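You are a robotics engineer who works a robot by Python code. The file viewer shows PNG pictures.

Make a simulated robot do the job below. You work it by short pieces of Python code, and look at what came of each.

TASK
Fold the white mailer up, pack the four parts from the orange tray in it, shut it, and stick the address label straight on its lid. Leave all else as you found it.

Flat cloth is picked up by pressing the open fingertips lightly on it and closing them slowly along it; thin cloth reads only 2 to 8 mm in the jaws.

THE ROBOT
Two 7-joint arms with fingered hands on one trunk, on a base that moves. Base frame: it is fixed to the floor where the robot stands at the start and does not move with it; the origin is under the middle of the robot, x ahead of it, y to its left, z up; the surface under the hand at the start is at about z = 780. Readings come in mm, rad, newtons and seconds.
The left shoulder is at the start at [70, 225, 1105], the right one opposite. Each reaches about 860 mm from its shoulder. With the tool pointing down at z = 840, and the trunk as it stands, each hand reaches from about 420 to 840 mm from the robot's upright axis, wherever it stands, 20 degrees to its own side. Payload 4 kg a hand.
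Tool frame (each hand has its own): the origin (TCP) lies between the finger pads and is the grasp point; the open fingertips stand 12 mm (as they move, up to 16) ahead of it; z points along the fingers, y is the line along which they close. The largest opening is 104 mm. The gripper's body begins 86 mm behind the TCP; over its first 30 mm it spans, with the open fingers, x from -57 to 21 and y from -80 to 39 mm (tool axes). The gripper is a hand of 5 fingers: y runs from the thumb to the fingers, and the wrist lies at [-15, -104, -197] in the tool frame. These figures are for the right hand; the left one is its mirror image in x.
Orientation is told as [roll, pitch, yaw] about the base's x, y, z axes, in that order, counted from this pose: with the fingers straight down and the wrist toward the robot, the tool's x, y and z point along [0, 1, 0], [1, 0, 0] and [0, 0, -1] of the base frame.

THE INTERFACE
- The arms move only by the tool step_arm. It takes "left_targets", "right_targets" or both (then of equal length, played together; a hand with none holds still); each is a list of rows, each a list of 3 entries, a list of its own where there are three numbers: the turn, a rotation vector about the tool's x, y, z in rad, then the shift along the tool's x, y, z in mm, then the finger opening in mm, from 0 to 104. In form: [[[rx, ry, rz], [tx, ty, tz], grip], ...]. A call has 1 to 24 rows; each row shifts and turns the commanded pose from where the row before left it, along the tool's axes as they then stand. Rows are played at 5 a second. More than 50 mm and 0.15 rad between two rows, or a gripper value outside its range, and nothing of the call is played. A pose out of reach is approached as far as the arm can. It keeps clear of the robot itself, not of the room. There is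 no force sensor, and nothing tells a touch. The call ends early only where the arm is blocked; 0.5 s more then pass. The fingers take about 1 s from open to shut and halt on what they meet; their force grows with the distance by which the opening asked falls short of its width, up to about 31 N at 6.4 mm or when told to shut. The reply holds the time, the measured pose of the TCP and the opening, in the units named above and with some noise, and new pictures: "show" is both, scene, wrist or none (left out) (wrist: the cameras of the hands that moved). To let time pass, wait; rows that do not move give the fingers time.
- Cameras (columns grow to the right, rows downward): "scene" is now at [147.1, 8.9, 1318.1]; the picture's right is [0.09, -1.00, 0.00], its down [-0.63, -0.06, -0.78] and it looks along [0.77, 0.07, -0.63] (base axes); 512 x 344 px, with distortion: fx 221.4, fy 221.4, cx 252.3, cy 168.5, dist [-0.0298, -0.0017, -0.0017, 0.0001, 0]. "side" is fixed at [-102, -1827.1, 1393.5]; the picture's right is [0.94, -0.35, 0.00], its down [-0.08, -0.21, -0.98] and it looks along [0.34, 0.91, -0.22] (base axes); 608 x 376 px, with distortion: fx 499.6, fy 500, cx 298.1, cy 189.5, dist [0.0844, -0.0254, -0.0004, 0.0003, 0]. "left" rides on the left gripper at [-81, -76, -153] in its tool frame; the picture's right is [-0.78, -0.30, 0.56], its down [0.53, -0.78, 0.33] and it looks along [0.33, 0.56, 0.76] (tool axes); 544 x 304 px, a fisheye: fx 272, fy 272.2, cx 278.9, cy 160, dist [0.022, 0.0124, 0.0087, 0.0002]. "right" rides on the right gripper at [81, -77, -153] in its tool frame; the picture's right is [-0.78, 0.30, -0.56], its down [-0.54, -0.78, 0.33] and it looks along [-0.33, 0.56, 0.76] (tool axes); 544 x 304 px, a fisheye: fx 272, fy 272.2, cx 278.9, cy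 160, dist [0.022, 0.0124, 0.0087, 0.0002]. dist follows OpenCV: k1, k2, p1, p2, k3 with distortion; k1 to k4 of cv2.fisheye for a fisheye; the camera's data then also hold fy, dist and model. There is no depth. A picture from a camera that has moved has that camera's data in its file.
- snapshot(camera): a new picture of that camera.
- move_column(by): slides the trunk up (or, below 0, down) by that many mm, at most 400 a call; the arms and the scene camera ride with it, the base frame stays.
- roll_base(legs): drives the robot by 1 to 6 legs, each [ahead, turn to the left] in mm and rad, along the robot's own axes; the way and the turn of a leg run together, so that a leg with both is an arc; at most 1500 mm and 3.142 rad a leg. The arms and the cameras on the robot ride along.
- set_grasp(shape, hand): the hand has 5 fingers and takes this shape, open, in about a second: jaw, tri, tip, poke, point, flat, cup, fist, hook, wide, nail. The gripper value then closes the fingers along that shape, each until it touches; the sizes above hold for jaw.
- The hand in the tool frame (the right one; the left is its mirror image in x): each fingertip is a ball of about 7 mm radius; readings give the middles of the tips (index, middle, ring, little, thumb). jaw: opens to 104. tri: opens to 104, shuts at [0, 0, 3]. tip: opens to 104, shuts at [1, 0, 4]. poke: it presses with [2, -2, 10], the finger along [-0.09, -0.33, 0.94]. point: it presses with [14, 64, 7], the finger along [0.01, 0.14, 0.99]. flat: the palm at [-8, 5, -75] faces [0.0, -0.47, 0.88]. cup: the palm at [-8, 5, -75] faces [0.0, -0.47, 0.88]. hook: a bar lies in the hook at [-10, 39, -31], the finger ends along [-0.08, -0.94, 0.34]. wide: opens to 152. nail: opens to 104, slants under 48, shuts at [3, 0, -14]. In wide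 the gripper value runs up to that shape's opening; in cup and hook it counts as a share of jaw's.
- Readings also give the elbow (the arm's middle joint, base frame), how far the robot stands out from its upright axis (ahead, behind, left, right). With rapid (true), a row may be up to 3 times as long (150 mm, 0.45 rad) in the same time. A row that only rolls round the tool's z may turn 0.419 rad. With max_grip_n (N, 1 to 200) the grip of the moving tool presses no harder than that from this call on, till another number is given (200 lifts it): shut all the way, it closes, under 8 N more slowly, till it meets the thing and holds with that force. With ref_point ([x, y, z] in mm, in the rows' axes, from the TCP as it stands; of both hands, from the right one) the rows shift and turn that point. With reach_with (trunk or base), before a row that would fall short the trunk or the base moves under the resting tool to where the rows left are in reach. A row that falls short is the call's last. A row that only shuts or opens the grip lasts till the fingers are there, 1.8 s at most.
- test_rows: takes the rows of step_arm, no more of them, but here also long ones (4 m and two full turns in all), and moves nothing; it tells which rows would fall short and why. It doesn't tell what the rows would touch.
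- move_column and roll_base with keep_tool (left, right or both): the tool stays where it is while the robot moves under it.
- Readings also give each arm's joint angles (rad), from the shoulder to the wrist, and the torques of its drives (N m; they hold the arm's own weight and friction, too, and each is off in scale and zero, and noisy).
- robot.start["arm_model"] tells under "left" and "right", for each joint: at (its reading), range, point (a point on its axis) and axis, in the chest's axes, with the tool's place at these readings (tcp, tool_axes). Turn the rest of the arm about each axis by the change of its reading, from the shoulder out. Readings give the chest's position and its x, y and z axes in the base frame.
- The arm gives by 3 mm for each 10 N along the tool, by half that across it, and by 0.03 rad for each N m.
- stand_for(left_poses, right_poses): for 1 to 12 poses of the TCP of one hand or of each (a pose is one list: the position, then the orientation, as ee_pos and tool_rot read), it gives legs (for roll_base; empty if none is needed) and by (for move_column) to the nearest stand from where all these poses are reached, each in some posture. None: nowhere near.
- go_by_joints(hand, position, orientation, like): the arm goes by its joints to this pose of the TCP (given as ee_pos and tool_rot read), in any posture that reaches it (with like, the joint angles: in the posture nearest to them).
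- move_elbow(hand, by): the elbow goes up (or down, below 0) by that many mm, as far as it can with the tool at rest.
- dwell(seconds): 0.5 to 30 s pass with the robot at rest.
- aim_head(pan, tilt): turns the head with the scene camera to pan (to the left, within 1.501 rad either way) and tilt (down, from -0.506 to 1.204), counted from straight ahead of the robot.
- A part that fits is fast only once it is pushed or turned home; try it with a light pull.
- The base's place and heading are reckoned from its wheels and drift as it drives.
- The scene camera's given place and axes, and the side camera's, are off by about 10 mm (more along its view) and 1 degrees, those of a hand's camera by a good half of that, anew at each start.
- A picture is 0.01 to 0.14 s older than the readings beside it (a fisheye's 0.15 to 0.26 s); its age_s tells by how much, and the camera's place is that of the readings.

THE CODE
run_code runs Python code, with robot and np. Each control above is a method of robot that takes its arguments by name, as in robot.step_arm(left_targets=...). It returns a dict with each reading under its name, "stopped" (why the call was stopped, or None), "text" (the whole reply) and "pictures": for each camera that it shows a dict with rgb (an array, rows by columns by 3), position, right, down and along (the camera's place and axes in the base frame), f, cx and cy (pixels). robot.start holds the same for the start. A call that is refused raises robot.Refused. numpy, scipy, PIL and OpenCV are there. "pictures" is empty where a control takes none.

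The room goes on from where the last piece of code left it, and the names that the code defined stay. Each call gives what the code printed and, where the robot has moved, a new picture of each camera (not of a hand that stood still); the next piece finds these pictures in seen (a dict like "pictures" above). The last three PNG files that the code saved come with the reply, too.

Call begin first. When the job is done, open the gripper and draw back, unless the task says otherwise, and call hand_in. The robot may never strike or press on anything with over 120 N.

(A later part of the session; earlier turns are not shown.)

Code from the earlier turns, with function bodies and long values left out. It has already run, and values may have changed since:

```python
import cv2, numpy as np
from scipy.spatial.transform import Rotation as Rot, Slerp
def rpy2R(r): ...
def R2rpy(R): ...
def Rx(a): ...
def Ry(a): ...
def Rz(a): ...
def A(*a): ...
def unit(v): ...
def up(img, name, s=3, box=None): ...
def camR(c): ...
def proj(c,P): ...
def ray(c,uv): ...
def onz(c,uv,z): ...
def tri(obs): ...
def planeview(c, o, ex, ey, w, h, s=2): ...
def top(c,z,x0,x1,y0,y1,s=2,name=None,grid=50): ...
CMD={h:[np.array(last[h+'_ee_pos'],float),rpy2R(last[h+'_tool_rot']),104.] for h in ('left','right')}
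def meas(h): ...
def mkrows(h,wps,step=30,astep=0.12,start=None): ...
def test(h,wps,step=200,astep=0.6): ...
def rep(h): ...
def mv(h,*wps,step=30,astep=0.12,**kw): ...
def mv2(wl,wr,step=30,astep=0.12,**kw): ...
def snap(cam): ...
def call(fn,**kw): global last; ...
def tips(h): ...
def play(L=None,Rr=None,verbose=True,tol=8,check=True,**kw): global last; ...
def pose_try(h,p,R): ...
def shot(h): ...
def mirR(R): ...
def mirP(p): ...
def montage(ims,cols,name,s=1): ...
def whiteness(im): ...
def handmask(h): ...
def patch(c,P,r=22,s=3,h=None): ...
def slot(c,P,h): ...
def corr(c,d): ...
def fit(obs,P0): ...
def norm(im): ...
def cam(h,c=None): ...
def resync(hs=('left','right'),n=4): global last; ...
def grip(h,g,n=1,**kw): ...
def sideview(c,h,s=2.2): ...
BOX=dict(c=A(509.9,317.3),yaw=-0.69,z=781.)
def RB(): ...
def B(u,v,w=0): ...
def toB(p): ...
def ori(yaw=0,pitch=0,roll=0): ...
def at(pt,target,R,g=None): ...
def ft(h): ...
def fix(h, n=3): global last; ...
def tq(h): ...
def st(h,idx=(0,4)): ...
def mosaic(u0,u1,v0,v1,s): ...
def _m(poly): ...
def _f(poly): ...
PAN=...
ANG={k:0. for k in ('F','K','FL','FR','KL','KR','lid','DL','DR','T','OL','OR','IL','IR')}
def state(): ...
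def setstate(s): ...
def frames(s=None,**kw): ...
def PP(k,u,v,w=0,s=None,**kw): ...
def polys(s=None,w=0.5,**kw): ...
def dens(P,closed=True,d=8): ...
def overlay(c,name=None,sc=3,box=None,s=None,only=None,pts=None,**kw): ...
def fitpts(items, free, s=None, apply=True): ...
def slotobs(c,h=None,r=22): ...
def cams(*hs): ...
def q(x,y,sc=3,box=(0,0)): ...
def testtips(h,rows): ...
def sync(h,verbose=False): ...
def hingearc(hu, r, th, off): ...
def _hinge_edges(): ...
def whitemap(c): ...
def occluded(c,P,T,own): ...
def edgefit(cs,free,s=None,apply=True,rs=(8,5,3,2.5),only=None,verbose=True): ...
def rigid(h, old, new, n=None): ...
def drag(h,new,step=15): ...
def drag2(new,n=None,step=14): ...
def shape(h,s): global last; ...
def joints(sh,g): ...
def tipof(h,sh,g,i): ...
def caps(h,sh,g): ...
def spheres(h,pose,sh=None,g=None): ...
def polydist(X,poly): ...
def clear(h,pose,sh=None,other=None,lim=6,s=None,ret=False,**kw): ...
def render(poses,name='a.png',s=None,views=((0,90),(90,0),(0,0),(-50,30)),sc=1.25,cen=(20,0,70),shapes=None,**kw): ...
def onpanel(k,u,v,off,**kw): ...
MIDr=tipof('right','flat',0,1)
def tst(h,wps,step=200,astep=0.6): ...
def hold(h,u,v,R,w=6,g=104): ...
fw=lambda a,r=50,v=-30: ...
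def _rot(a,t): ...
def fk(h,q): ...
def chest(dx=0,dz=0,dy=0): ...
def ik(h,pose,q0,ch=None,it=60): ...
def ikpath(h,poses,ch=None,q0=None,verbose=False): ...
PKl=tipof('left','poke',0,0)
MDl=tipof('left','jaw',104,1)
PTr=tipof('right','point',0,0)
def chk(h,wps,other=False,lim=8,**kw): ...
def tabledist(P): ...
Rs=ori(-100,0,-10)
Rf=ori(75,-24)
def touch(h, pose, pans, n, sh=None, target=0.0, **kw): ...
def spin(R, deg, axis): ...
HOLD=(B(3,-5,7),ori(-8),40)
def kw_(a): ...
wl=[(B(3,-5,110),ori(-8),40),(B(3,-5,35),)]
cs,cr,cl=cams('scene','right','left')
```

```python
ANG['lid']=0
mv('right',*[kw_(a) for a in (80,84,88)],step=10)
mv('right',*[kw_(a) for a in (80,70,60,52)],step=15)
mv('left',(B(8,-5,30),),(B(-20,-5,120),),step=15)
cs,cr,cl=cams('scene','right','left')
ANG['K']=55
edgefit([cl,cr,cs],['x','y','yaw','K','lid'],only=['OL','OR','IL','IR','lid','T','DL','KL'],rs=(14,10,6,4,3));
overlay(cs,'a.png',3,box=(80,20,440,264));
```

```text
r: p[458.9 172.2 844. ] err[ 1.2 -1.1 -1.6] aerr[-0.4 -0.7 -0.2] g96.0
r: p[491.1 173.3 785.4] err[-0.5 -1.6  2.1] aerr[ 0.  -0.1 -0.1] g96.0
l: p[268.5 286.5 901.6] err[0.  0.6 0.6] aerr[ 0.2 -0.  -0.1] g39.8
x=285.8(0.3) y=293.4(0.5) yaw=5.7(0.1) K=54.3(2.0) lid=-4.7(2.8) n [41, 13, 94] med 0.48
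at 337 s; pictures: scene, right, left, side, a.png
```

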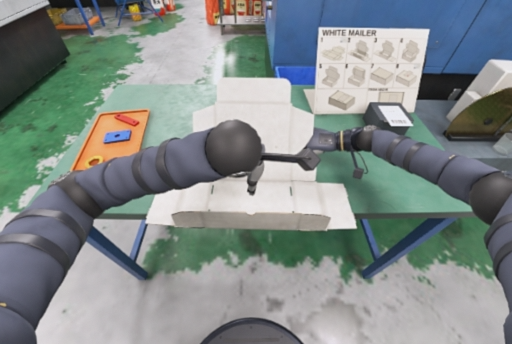

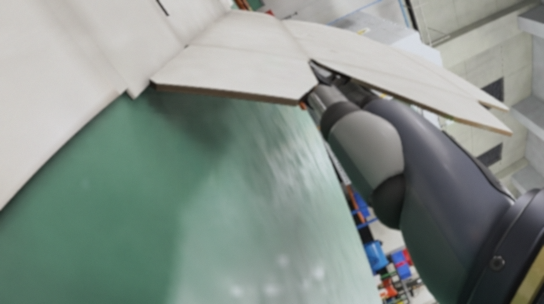

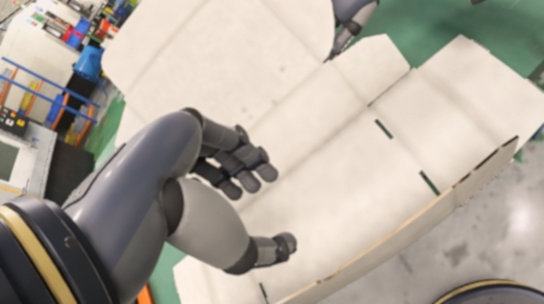

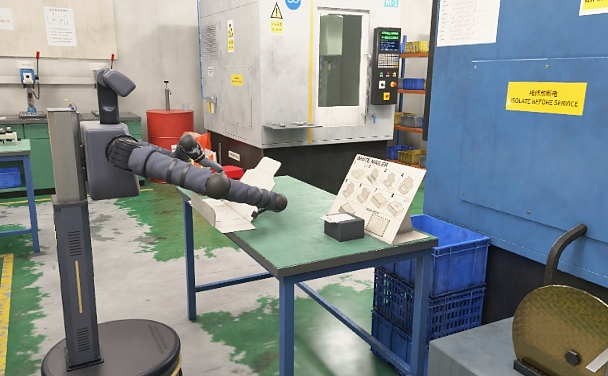

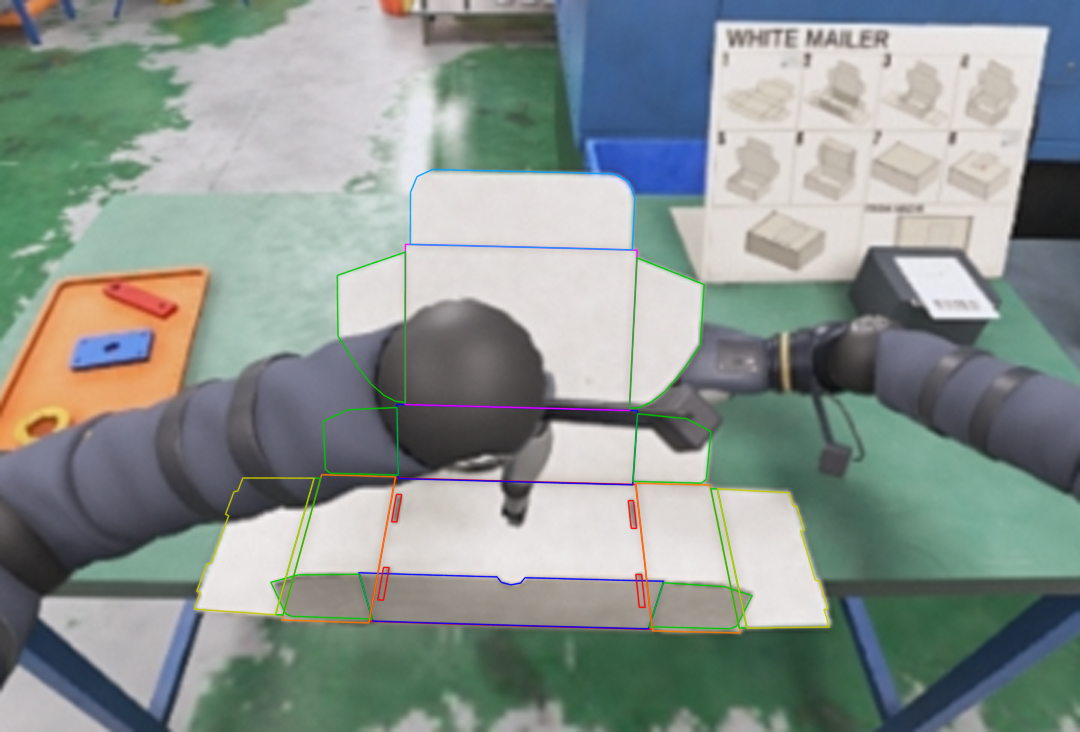

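```python
p,R=CMD['right'][:2]
mv('right',(p+RB()@A(35,0,-12),),(p+RB()@A(45,-130,10),),(p+RB()@A(10,-170,70),spin(R,45,(0,1,0))))
shape('right','point')
THl=tipof('left','jaw',104,4)
Rh=ori(0,0)
wl=[(B(-60,-15,125),Rh,104),at(THl,B(-100,-15,20),Rh,104)]
print(chk('left',wl),tst('left',wl+[at(THl,B(-60,-15,20),Rh,104)]))
mv('left',*wl); mv('left',at(THl,B(-60,-15,20),Rh,104),step=8)
BOX['c']=BOX['c']+RB()[:2,0]*25
cs,cr,cl=cams('scene','right','left')
edgefit([cl,cr,cs],['x','y','yaw','K','lid'],only=['OL','OR','IL','IR','lid','T','DL','KL','DR','KR'],rs=(14,10,6,4,3));
overlay(cs,'a.png',3,box=(80,20,440,264));
```

```text
TEST: right hand would fall short: row 7, 8, 9, 10, 11, 12, 13, 14 (row 7: the arm is stretched; short by 19.0 mm and 0.0 rad; no clear posture reaches the last pose from here; it does with the base 200.0 mm ahead and 0.0 to the left; with reach_with the robot looks for a place from which the rows are in reach)
right fingertips at the last pose, as now bent (base frame): [[533.0, 82.0, 917.0], [553.0, 92.0, 909.0], [574.0, 82.0, 900.0], [595.0, 58.0, 893.0], [508.0, 37.0, 931.0]]
Traceback (most recent call last):
  File "code48", line 3, in <module>
    mv('right',(p+RB()@A(35,0,-12),),(p+RB()@A(45,-130,10),),(p+RB()@A(10,-170,70),spin(R,45,(0,1,0))))
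    ~~^^^^^^^^^^^^^^^^^^^^^^^^^^^^^^^^^^^^^^^^^^^^^^^^^^^^^^^^^^^^^^^^^^^^^^^^^^^^^^^^^^^^^^^^^^^^^^^^^
RuntimeError: out of reach (chunk 0)
at 337 s; pictures: scene, side
```

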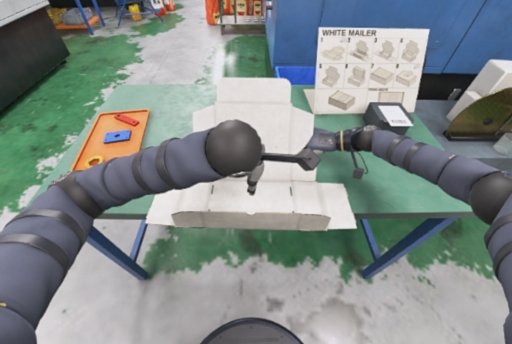

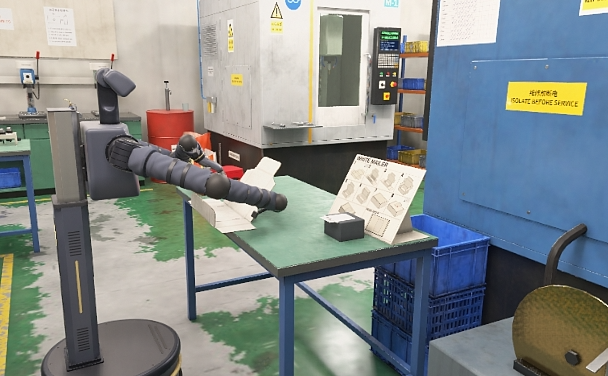

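```python
p,R=CMD['right'][:2]; tp=toB(p+R@MIDr); print(tp)
wr=[at(MIDr,B(tp[0]+12,tp[1],tp[2]-12),R),at(MIDr,B(tp[0]+10,-140,tp[2]-12),spin(R,-8,(0,0,1))),at(MIDr,B(tp[0],-215,tp[2]),ori(70,-25)),at(MIDr,B(130,-250,130),ori(70,-25))]
print(chk('right',wr),tst('right',wr))
mv('right',*wr)
shape('right','point')
THl=tipof('left','jaw',104,4)
Rh=ori(0,0)
wl=[(B(-60,-15,125),Rh,104),at(THl,B(-100,-15,20),Rh,104)]
print(chk('left',wl),tst('left',wl+[at(THl,B(-60,-15,20),Rh,104)]))
```

```text
[184.796 -56.109  72.448]
DR:palm/7.5/out every row is in reach
r: p[408.3 -25.8 849.2] err[ 0.6 -1.1  1.1] aerr[ 0.2  0.1 -0.1] g96.0
F:t1/-5.6/out every row is in reach
at 342 s; pictures: scene, right, side
```

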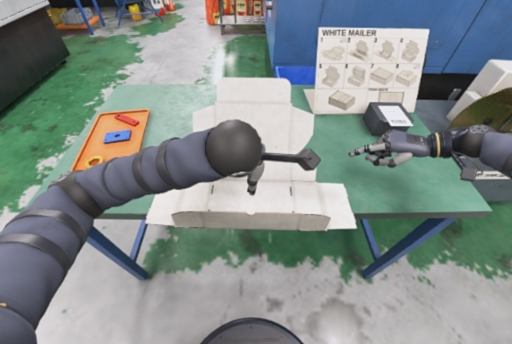

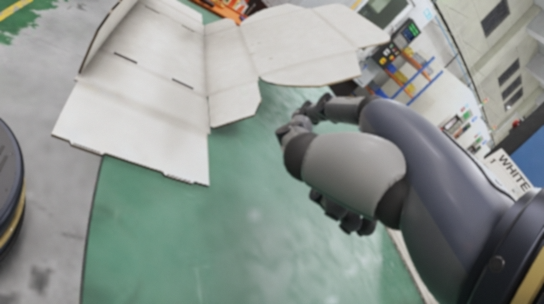

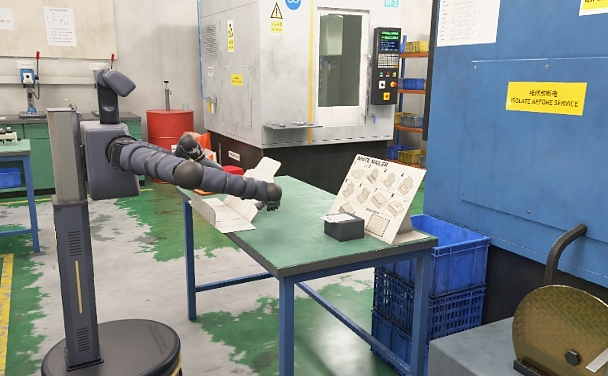

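```python
Rh=ori(0,-24)
wl=[(B(-60,-15,125),ori(0,-10),104),at(THl,B(-102,-15,70),Rh,104),at(THl,B(-100,-15,16),Rh,104)]
print(chk('left',wl),tst('left',wl+[at(THl,B(-60,-15,16),Rh,104)]))
mv('left',*wl); mv('left',at(THl,B(-62,-15,16),Rh,104),step=8)
BOX['c']=BOX['c']+RB()[:2,0]*24
cs,cr,cl=cams('scene','right','left')
edgefit([cl,cr,cs],['x','y','yaw','K','lid'],only=['OL','OR','IL','IR','lid','T','DL','KL','DR','KR'],rs=(14,10,6,4,3));
overlay(cs,'a.png',3,box=(80,20,440,264)); overlay(cr,'b.png',2.5)
HOLD=at(MDl,B(-8,-15,4),ori(-5,-10),104)
print(clear('left',HOLD,other=False,lim=25,K=131,lid=7))
def kp(a):
    f=np.clip((a-50)/80,0,1); R=ori(85+12*f,-58+13*f); l_=7*min(1,f*2)
    n=-frames(K=a,lid=l_)['lid'][0][:,2]
    return touch('right',at(PTr,PP('lid',170,-75,-9,K=a,lid=l_),R),['K','lid'],n,K=a,lid=l_)
for a in (50,60,75,90,105,120,132):
    p_=kp(a); print(a,np.round(toB(p_[0]+p_[1]@PTr)),clear('right',p_,other=HOLD,lim=8,K=a,lid=7*min(1,(a-50)/40)))
```

```text
clear every row is in reach
l: p[241.9 272.3 822.6] err[ 1.3 -1.5 -0.2] aerr[0.1 0.3 0. ] g95.2
l: p[276.6 277.5 823.5] err[-1.8 -0.1  0.7] aerr[0.2 0.3 0.2] g101.7
x=307.2(0.4) y=296.8(0.4) yaw=7.0(0.1) K=50.9(0.6) lid=-4.6(1.0) n [37, 47, 136] med 0.26
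base:m3/-5.0/in F:palm/0.3/in lid:palm/18.1/in T:ball/24.1/in table:m3/-3.2
50 [150. -75.  61.] lid:i1/0.4/out DR:i1/-5.2/out IR:cam/0.8/in table:ball/-25.0
60 [137. -75.  75.] lid:i1/0.4/out DR:palm/-6.0/out table:ball/-4.3
75 [111. -75.  89.] K:t3/3.9/out KR:t3/4.8/out lid:i2/0.4/out DR:palm/-4.8/out
90 [ 83. -75.  95.] K:t3/0.8/out KR:t2/-2.9/out lid:i2/0.4/out DR:t3/-2.9/out
105 [ 58. -75.  94.] K:t3/1.5/out KR:t2/-8.0/out lid:i3/0.4/out DR:t3/-4.6/out
120 [ 34. -75.  86.] K:t3/3.0/out KR:t2/-9.3/out lid:i3/0.4/out DR:t3/-5.4/out
132 [ 18. -75.  75.] K:t3/3.9/out KR:t2/-9.1/out lid:i3/0.4/out DR:t3/-7.0/out
at 346 s; pictures: scene, right, left, side, a.png, b.png
```

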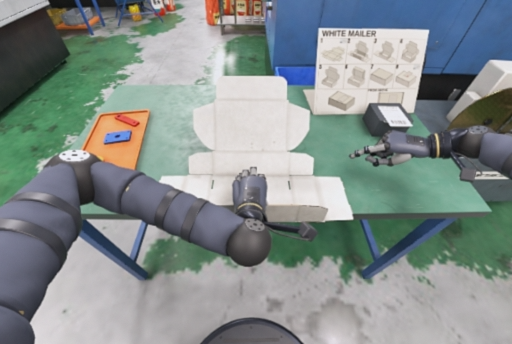

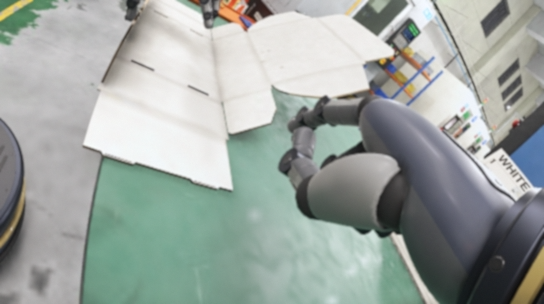

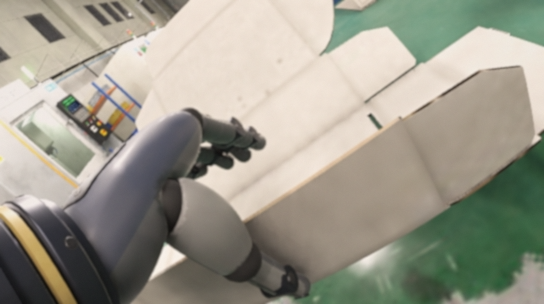

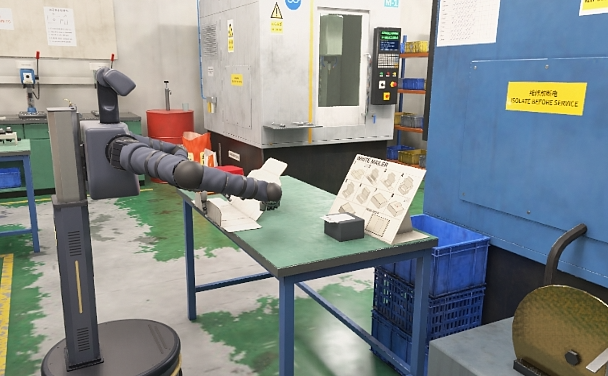

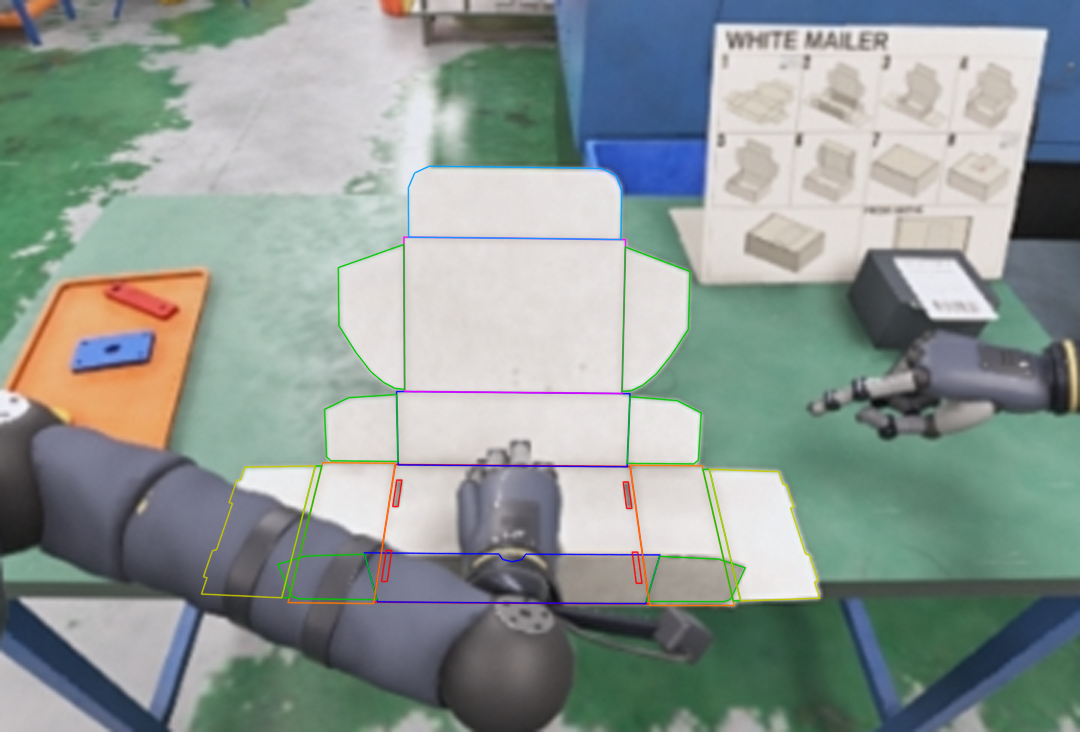

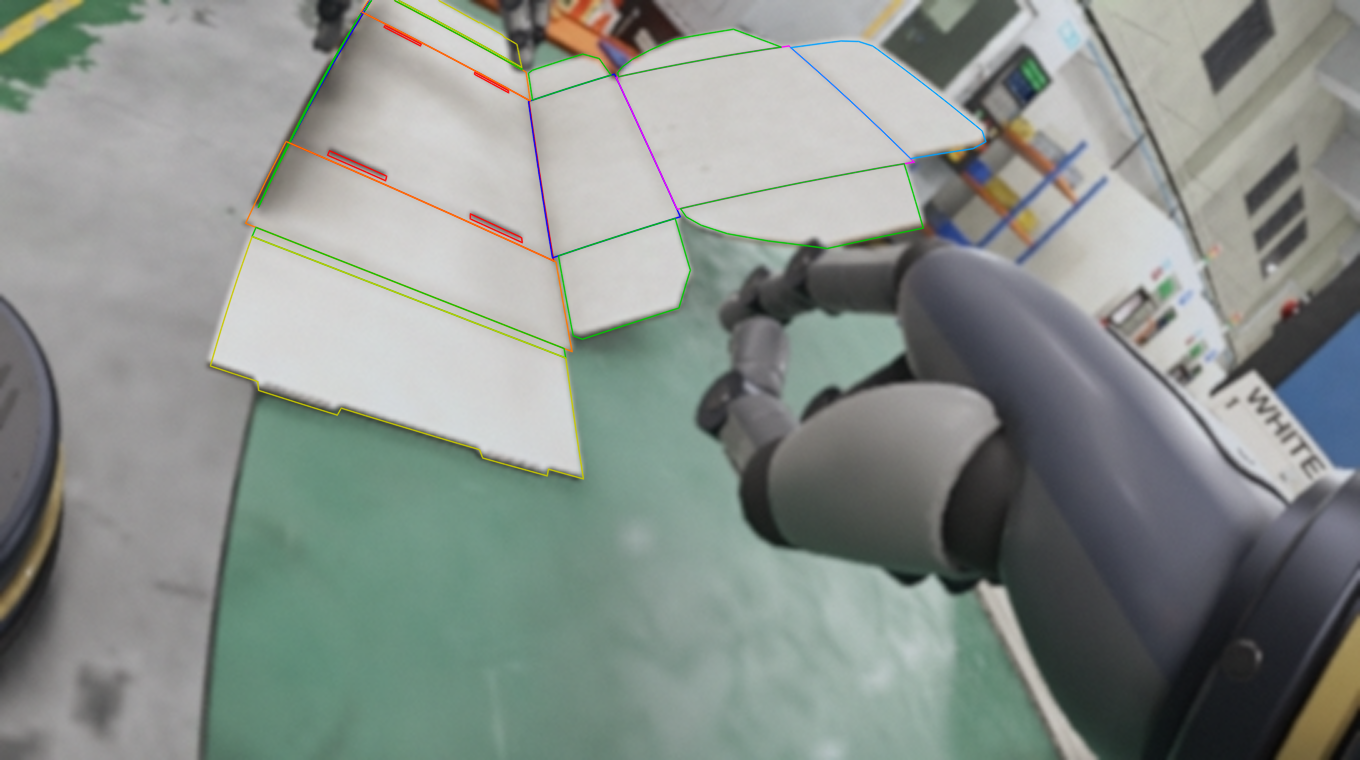

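```python
HOLD=at(MDl,B(-10,-15,3),ori(-5,-2),104)
print(clear('left',HOLD,other=False,lim=25,K=131,lid=7))
def kp(a):
    f=np.clip((a-50)/80,0,1); R=spin(ori(85+12*f,-38+5*f),-25,(0,1,0)); l_=7*min(1,f*2)
    n=-frames(K=a,lid=l_)['lid'][0][:,2]
    return touch('right',at(PTr,PP('lid',168,-75,-9,K=a,lid=l_),R),['K','lid'],n,K=a,lid=l_)
for a in (50,60,75,90,105,120,132):
    p_=kp(a); print(a,np.round(toB(p_[0]+p_[1]@PTr)),clear('right',p_,other=HOLD,lim=10,K=a,lid=7*min(1,(a-50)/40)))
p0=kp(50); d=RB()@A(14,0,-4)
wr=[(p0[0]+d+RB()@A(0,-135,25),p0[1]),(p0[0]+d+RB()@A(0,-60,5),p0[1]),(p0[0]+d,p0[1])]
print(chk('right',wr),tst('right',wr+[kp(a) for a in (50,60,75,90,105,120,132)]))
wl=[(CMD['left'][0]+RB()@A(-15,0,0),),at(MDl,B(-10,-15,25),ori(-5,-2),104)]
print(chk('left',wl),tst('left',wl+[HOLD]))
```

```text
base:m3/-6.0/in F:palm/10.5/in lid:palm/8.6/in T:ball/-4.4/in table:m3/-4.2
50 [161. -75.  49.] lid:i1/0.4/out DR:palm/-11.2/out
60 [149. -75.  66.] lid:i1/0.4/out DR:i1/-10.2/out
75 [124. -75.  85.] lid:i1/0.4/out DR:palm/-13.8/in
90 [ 92. -75.  94.] lid:i1/0.4/out DR:palm/-6.8/out
105 [ 60. -75.  92.] KR:t2/7.9/out lid:i1/0.4/out DR:t3/0.2/out
120 [ 36. -75.  84.] KR:t2/6.5/out lid:i3/0.4/out DR:t3/1.8/out
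132 [ 19. -75.  74.] KR:t2/5.7/out lid:i3/0.4/out DR:t3/3.3/out
DR:palm/-8.7/out right hand would fall short: row 2, 3 (row 2: the arm is stretched; short by 12.0 mm and 0.052 rad; another posture of the arm reaches the last pose; with reach_with the robot looks for a place from which the rows are in reach)
F:t3/7.2/out every row is in reach
at 349 s; pictures: scene, side
```

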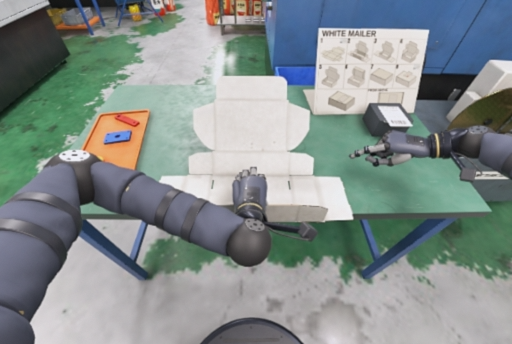

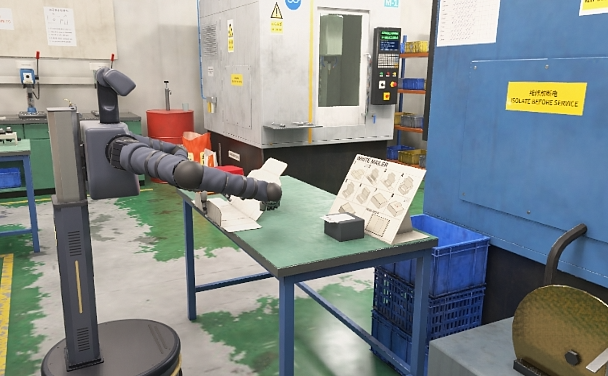

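```python
HOLD=at(MDl,B(-10,-15,3),ori(-5,-5),104)
def kp(a):
    f=np.clip((a-50)/80,0,1); R=spin(ori(76+21*min(1,f*1.6),-42+9*f),-25,(0,1,0)); l_=7*min(1,f*2)
    n=-frames(K=a,lid=l_)['lid'][0][:,2]
    return touch('right',at(PTr,PP('lid',160+8*f,-78,-9,K=a,lid=l_),R),['K','lid'],n,K=a,lid=l_)
for a in (50,60,75,90,105,120,132):
    p_=kp(a); print(a,np.round(toB(p_[0]+p_[1]@PTr)),clear('right',p_,other=HOLD,lim=10,K=a,lid=7*min(1,(a-50)/40)))
p0=kp(50); d=RB()@A(10,0,-4)
wr=[(p0[0]+d+RB()@A(-10,-135,25),p0[1]),(p0[0]+d+RB()@A(0,-60,5),p0[1]),(p0[0]+d,p0[1])]
t=tst('right',wr+[kp(a) for a in (50,60,75,90,105,120,132)]); print(chk('right',wr),t)
if t.startswith('every'):
    mv('left',(CMD['left'][0]+RB()@A(-15,0,0),),at(MDl,B(-10,-15,20),ori(-5,-5),104)); mv('left',HOLD,step=6,tol=12); print(st('left',(0,1,4)))
    mv('right',*wr); mv('right',*[kp(a) for a in range(50,111,6)],step=15)
    cs,cr,cl=cams('scene','right','left')
    s_=state(); s_.update(K=108,lid=6)
    edgefit([cl,cr,cs],['x','y','yaw'],only=['OL','OR','IL','IR'],s=s_)
    overlay(cs,'a.png',3,box=(80,20,440,264)); overlay(cl,'b.png',2.5)
```

```text
50 [155. -78.  44.] K:i1/3.3/out KR:palm/3.3/in lid:i1/0.4/out DR:palm/-10.0/out IR:cam/-12.3/in table:cam/-11.4
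60 [145. -78.  60.] lid:i1/0.4/out DR:i1/-10.4/out
75 [122. -78.  80.] lid:i1/0.4/out DR:palm/-13.2/in
90 [ 90. -78.  90.] lid:i1/0.4/out DR:palm/-5.7/out
105 [ 60. -78.  90.] K:i3/9.4/out KR:t2/8.9/out lid:i2/0.4/out DR:i1/1.7/out
120 [ 36. -78.  83.] KR:t2/6.7/out lid:i3/0.4/out DR:t3/2.8/out
132 [ 19. -78.  74.] KR:t2/5.9/out lid:i3/0.4/out DR:t3/3.3/out
table:cam/-15.4 DR:palm/-4.1/out IR:cam/-16.3/in KR:palm/5.7/out every row is in reach
l: p[238.5 266.5 803.3] err[-1.9 -1.1  3.5] aerr[-0.1  0.2  0.1] g95.2
l: p[238.9 267.6 788.3] err[-1.5 -0.   5.5] aerr[ 0.  -0.7  0.1] g95.1
[ -13.3  -31.7   10.4  -12.1  -13.8   10.7 -129.5  -16.     0.6] tq[11.23 -0.67  3.98  1.26  0.08  0.08  0.08] zc1102.8
r: p[506.7 193.4 785.2] err[-0.2 -0.8  0.2] aerr[-0.2 -0.  -0.1] g96.2
r: p[409.7 180.2 845.2] err[ 1.8 -1.7 -0.4] aerr[ 0.1 -0.1 -0.1] g96.2
x=306.3(0.5) y=296.5(0.8) yaw=7.0(0.1) n [7, 12, 40] med 0.25
at 361 s; pictures: scene, right, left, side, a.png, b.png
```

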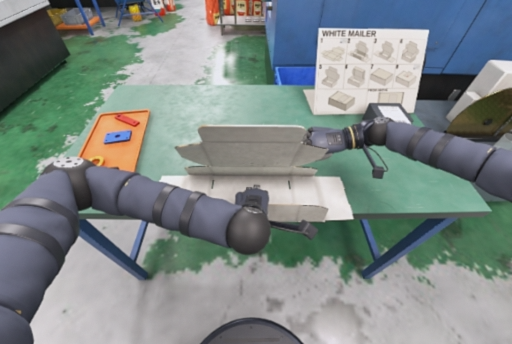

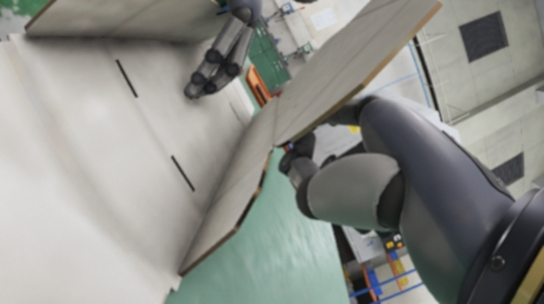

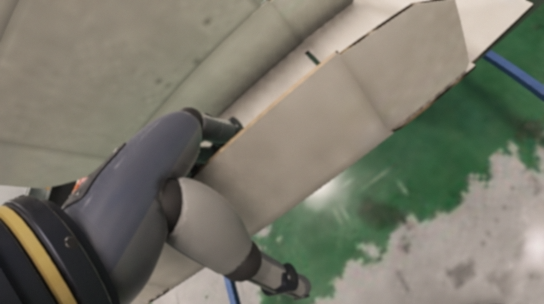

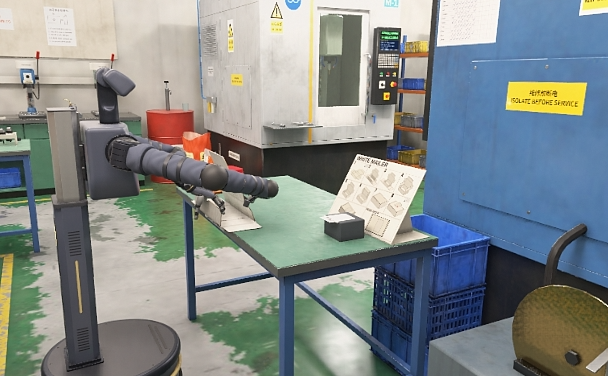

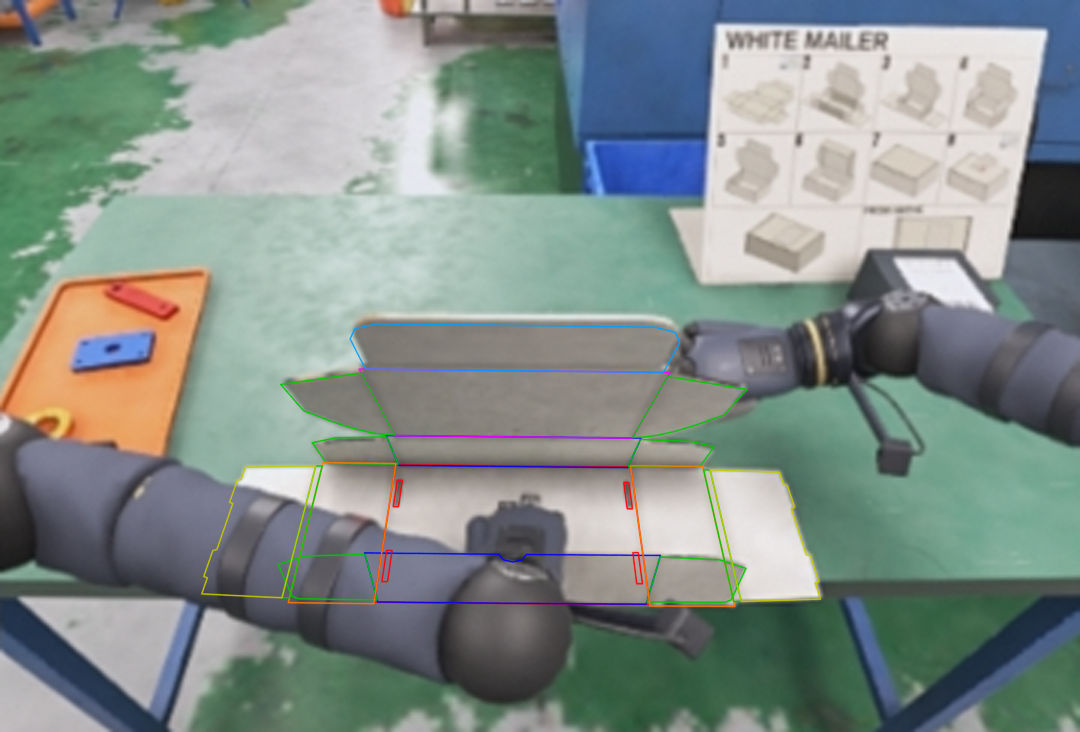

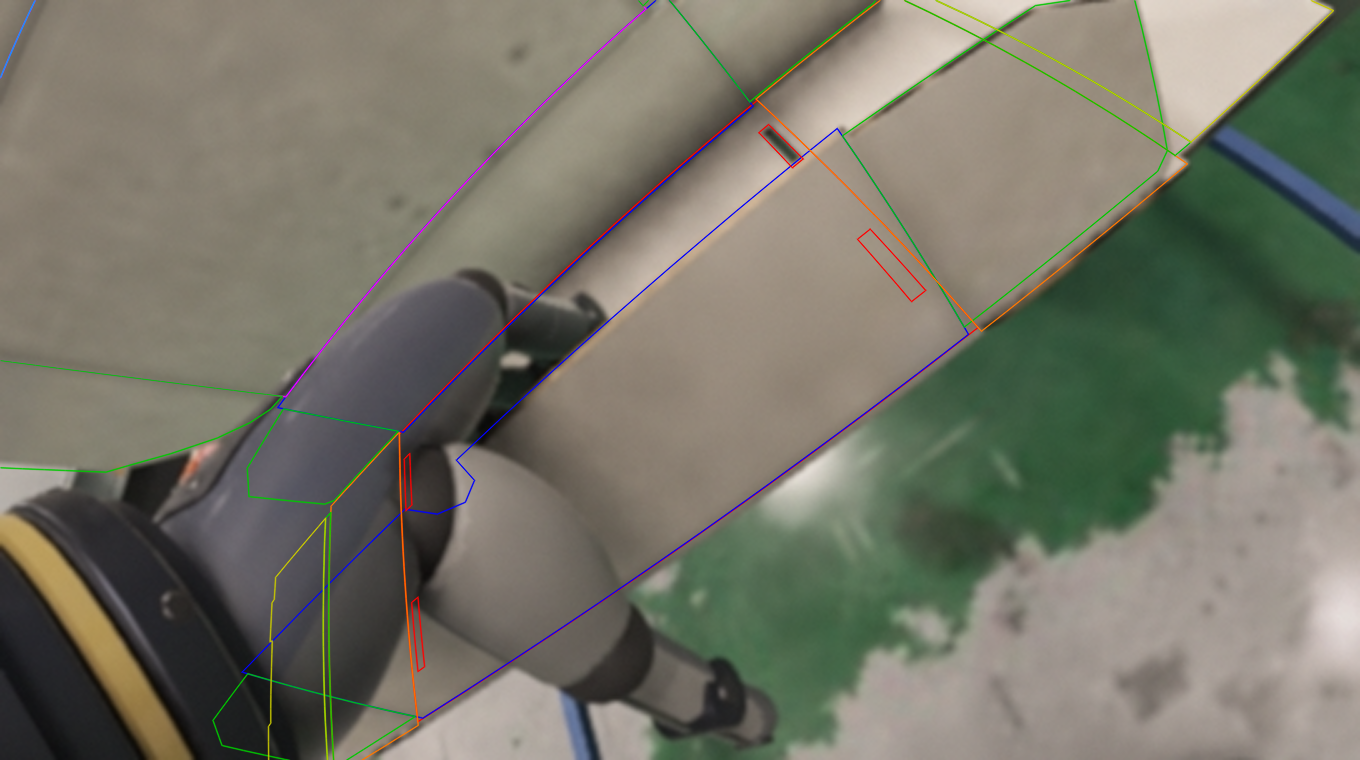

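```python
mv('right',*[kp(a) for a in (114,119,124,128,132)],step=15); print(st('right',(0,)),st('left',(0,1)))
cs,cr,cl=cams('scene','right','left')
i1=overlay(cr,None,1.5,K=131,lid=6); j1=overlay(cs,None,2.2,box=(80,60,440,264),K=131,lid=6)
mv('right',*[kp(a) for a in (125,115,105,95,85,76)],step=15)
robot.dwell(seconds=2)
cs,cr,cl=cams('scene','right','left')
s_=state(); s_.update(K=92,lid=2)
i2=overlay(cr,None,1.5,s=s_); j2=overlay(cs,None,2.2,box=(80,60,440,264),s=s_)
montage([i1,j1,i2,j2],2,'a.png')
```

```text
r: p[374.7 176.3 834.2] err[0.5 0.2 1. ] aerr[ 0.3  0.1 -0.3] g0.1
[ 21.6 -76.6  76.1] tq[13.53  1.11  6.56  2.6   0.6   0.92  0.07] zc1104.5 [-10.9 -31.3  10.   -8.6 -13.5   8.8] tq[11.64 -0.49  4.22  1.34  0.12  0.43  0.11] zc1104.5
r: p[467.9 186.5 830.6] err[-0.3 -2.  -1. ] aerr[-0.1  0.1  0.1] g95.9
at 372 s; pictures: scene, right, side, a.png
```

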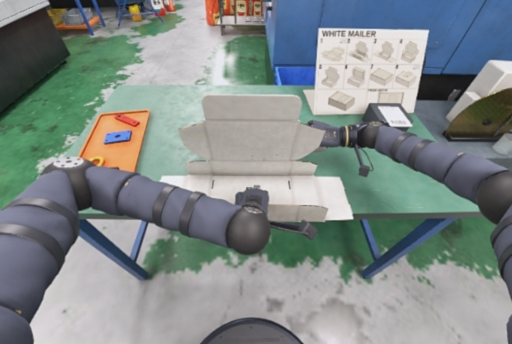

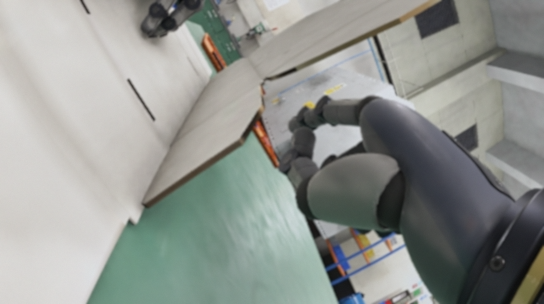

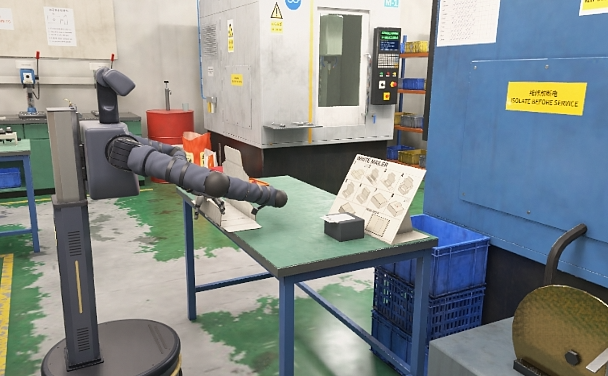

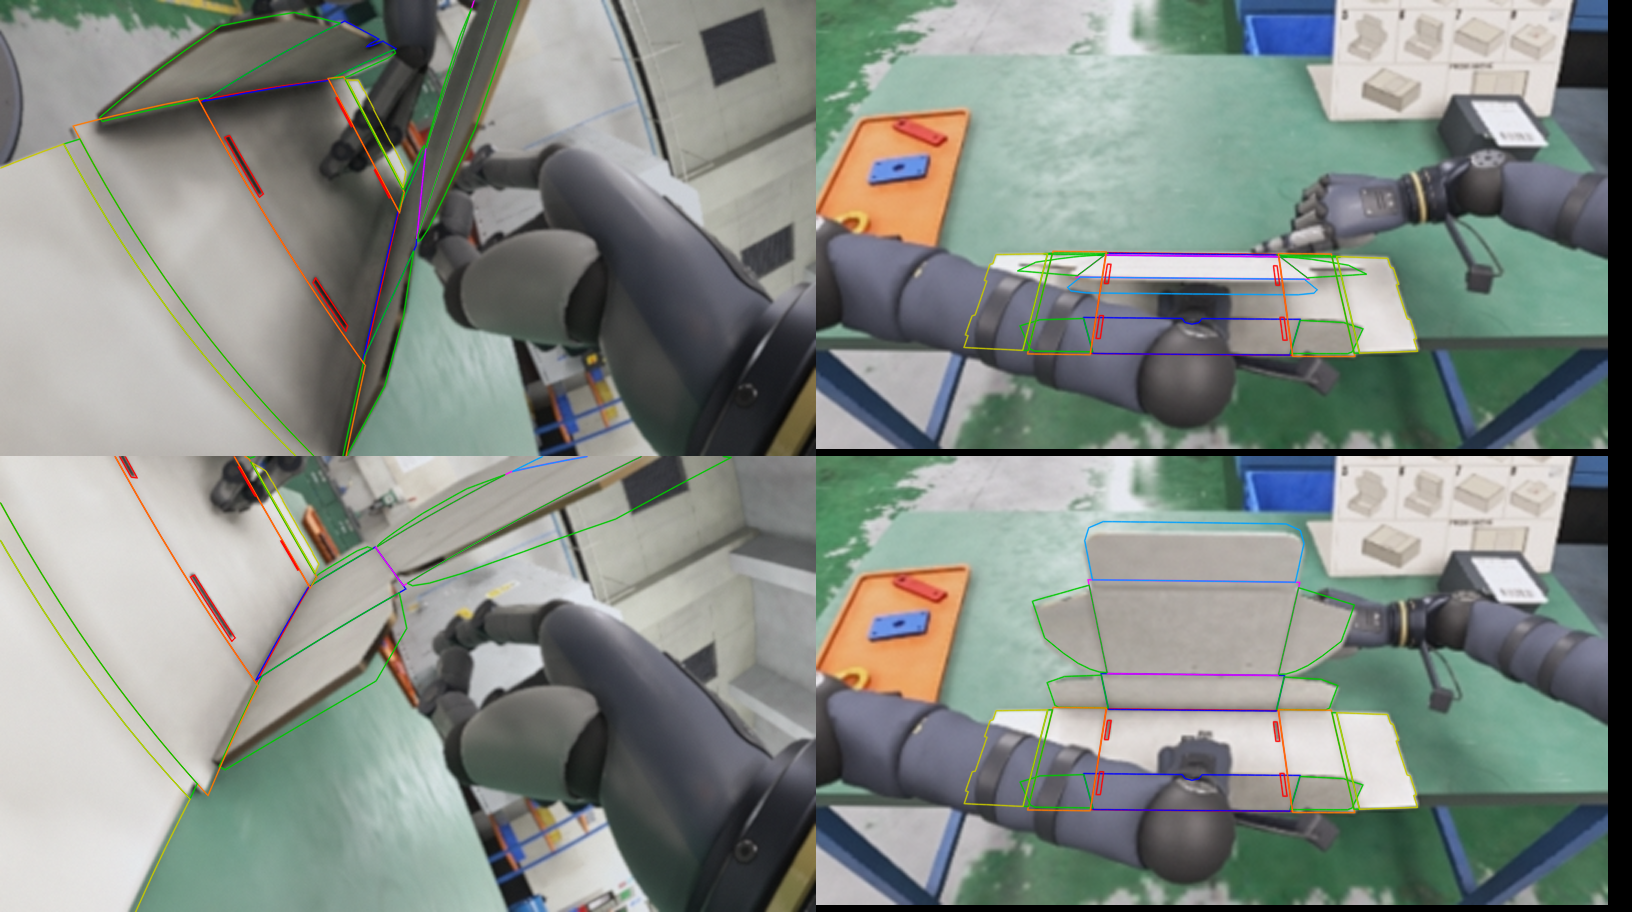

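```python
src=open('lib5.py').read()
src=src.replace("def edgefit(cs,free,s=None,apply=True,rs=(8,5,3,2.5),only=None,verbose=True):","def edgefit(cs,free,s=None,apply=True,rs=(8,5,3,2.5),only=None,verbose=True,anyc=False):")
src=src.replace("            j=np.argmax(D,1);","""            if anyc:
                C3=np.stack([map_coordinates(c['rgb'][...,i].astype(np.float32),[S[...,1],S[...,0]],order=1,mode='nearest') for i in range(3)],-1)
                D=np.zeros_like(G); D[:,4:-4]=np.linalg.norm(C3[:,:-8]-C3[:,8:],axis=2)/1.5; D[:,:12]=0; D[:,-12:]=0
            j=np.argmax(D,1);""")
src=src.replace("ok&=(D[ii,j]>22)&(G[ii,ji]>125)&(Sa[ii,ji]<.2)&(GG[ii,jo]>8)&(j>12)&(j<len(ds)-13)","ok&=((D[ii,j]>12)&(Sa[ii,ji]<.22)&(G[ii,ji]>70) if anyc else (D[ii,j]>22)&(G[ii,ji]>125)&(Sa[ii,ji]<.2)&(GG[ii,jo]>8))&(j>12)&(j<len(ds)-13)")
src=src.replace("            ds=np.arange(","""            for h_ in ('left','right'):
                N_,P_,r_=spheres(h_,meas(h_)); d_=P-c['position']; L_=np.linalg.norm(d_,axis=1); d_=d_/L_[:,None]; w_=P_-c['position']
                keep=np.linalg.norm(w_,axis=1)>r_+25; w_=w_[keep]; r_=r_[keep]
                t_=d_@w_.T; dist=np.sqrt(np.maximum((w_**2).sum(1)[None]-t_**2,0)); ok&=~((dist<r_[None]+5)&(t_>0)&(t_<L_[:,None]+40)).any(1)
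            ds=np.arange(""")
open('lib5.py','w').write(src); exec(src)
ANG['K']=97; ANG['lid']=1
def go(h,wps,allow=(),lim=2,other=None,step=30,tol=8,**kw):
    rows=mkrows(h,wps,12,0.08); res={}
    for r_ in rows:
        for k,v in clear(h,r_[1],other=other,lim=lim,ret=True).items():
            d=v[2] if k=='hand' else v[1]
            if k=='hand' and d>8: continue
            if k not in allow and (k not in res or d<res[k][0]): res[k]=(d,v)
    if res: print('BLOCKED',res); raise RuntimeError('clearance')
    return mv(h,*wps,step=step,tol=tol,**kw)
p,R=CMD['right'][:2]; tp=toB(p+R@PTr)
Rv=ori(70,-35)
go('right',[at(PTr,B(tp[0],-205,tp[2]),spin(R,-12,(0,0,1))),at(PTr,B(60,-225,110),Rv),at(PTr,B(10,-200,120),Rv)])
cs,cr,cl=cams('scene','right','left')
edgefit([cl,cr,cs],['x','y','yaw','K','lid','F','DR','KR','T'],anyc=True,rs=(6,4,3,2.5))
overlay(cr,'a.png',3);
```

```text
r: p[344.9  46.2 865.5] err[ 1.3 -0.1  0.1] aerr[ 0.1 -0.  -0.2] g95.9
x=305.5(0.3) y=296.4(0.4) yaw=7.3(0.1) K=95.1(0.7) lid=1.0(1.1) F=93.9(0.3) DR=2.8(1.5) KR=1.4(0.7) T=2.6(1.8) n [47, 145, 190] med 0.53
at 378 s; pictures: scene, right, side, a.png
```

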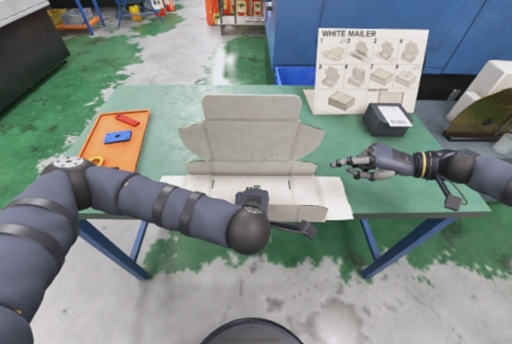

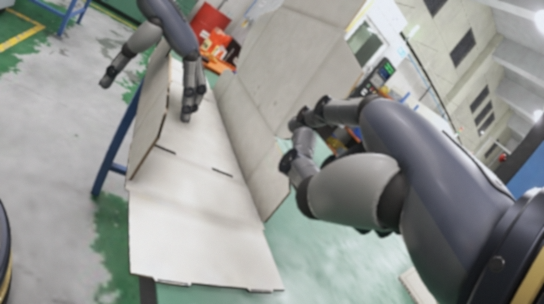

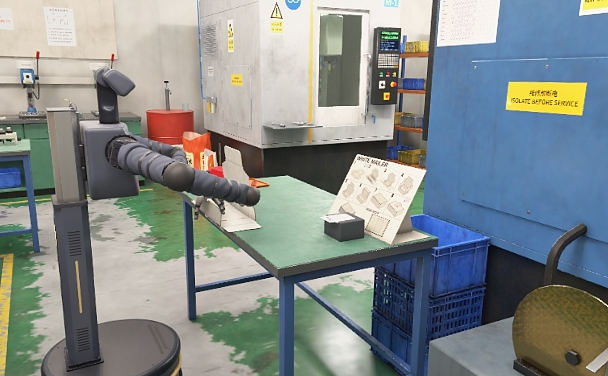

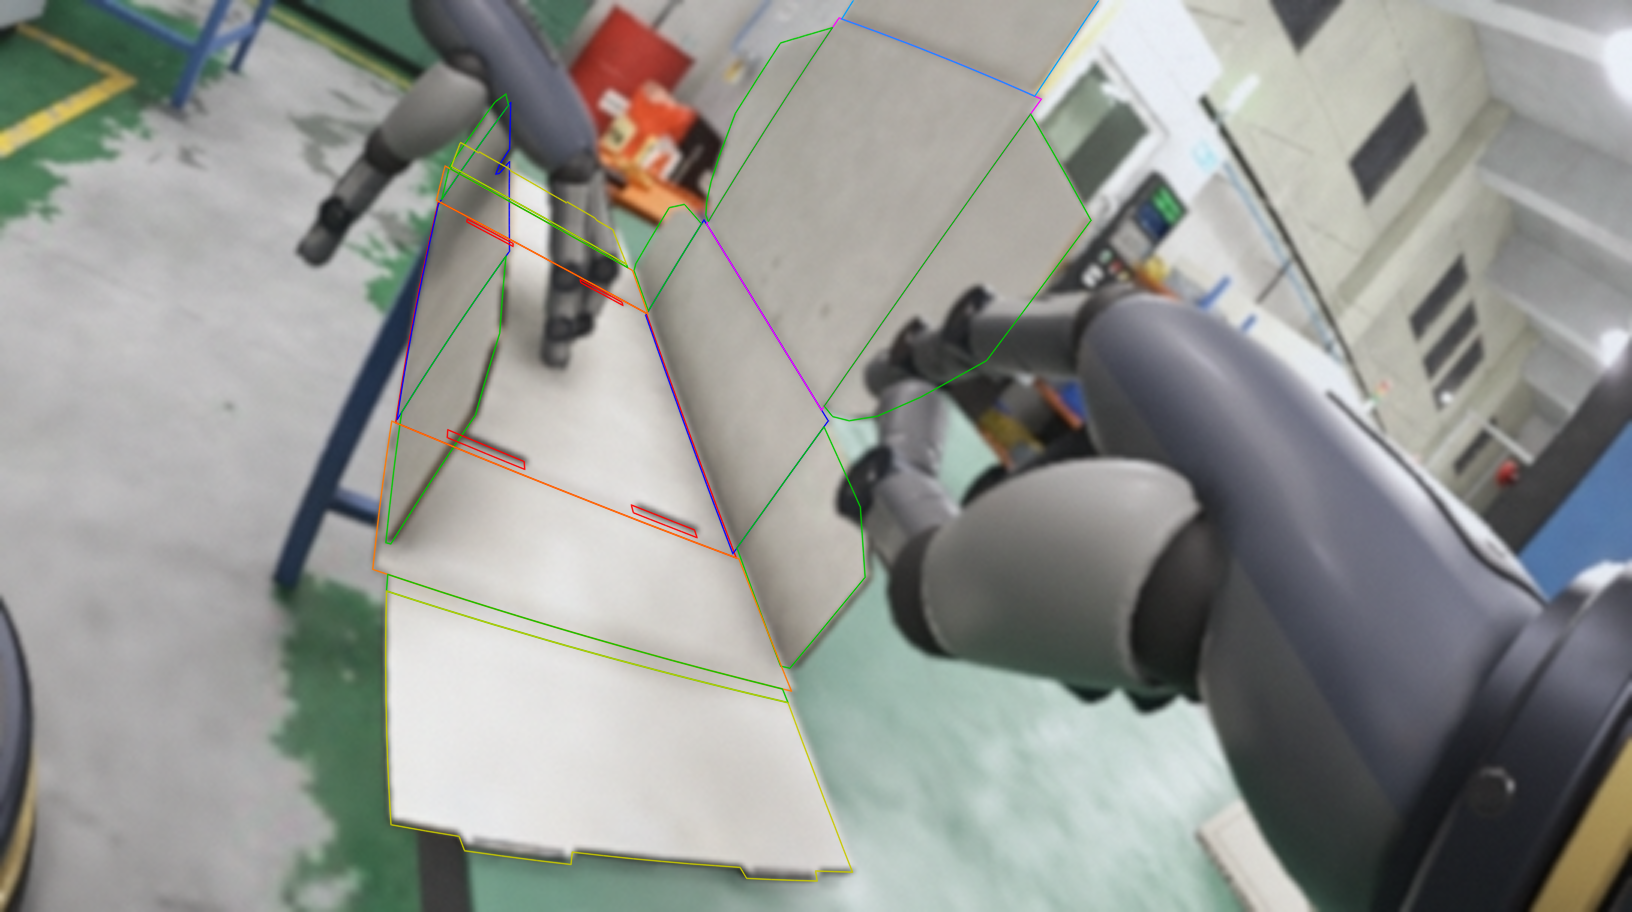

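```python
ANG.update(DR=0,KR=0,T=0,K=95.5,lid=1.5)
Rv=ori(52,-33)
def kb(a): return at(PTr,PP('lid',168,-72,8.5,K=a,lid=-3 if a<90 else 1.5),Rv)
for a in (105,95,72,55): print(a,clear('right',kb(a),lim=8,K=min(a,95.5),lid=-3 if a<90 else 1.5))
go('right',[at(PTr,B(25,-130,105),Rv),kb(108)])
def measure(free,cs_=None,show=None,**kw):
    global cs,cr,cl
    cs,cr,cl=cams('scene','right','left')
    s=edgefit([cl,cr,cs],free,anyc=True,**{'rs':(8,5,3,2.5),**kw})
    return s
for tgt in (72,):
    mv('right',*[kb(a) for a in np.arange(98,tgt-1,-5.2)]); robot.dwell(seconds=0.5)
    s_=state(); s_.update(K=tgt,lid=-3); measure(['K','lid'],s=s_,apply=False); i1=overlay(cs,None,2.2,box=(80,60,440,264),s=s_)
    mv('right',*[kb(a) for a in np.arange(tgt+8,110,8)]); robot.dwell(seconds=1.5)
    measure(['K','lid'],rs=(14,8,5,3)); i2=overlay(cs,None,2.2,box=(80,60,440,264))
montage([i1,i2],2,'a.png')
```

```text
105 DR:palm/4.9/in
95 lid:i3/0.5/in DR:palm/-8.9/in
72 lid:i3/0.5/in DR:l1/-2.2/in
55 lid:i3/0.5/in DR:l1/2.4/in
r: p[340.3 176.7 831. ] err[-0.1 -1.  -1.3] aerr[ 0.   0.  -0.1] g95.9
r: p[396.9 183.5 838.7] err[-0.9 -1.5  0.7] aerr[ 0.1 -0.  -0.1] g95.9
K=70.9(0.5) lid=1.3(0.9) n [55, 73, 156] med 0.5
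r: p[347.4 177.9 835.2] err[ 1.1 -0.5  0.6] aerr[ 0.1 -0.1 -0.2] g95.8
K=74.0(1.0) lid=33.5(1.1) n [40, 44, 103] med 0.75
at 390 s; pictures: scene, right, side, a.png
```

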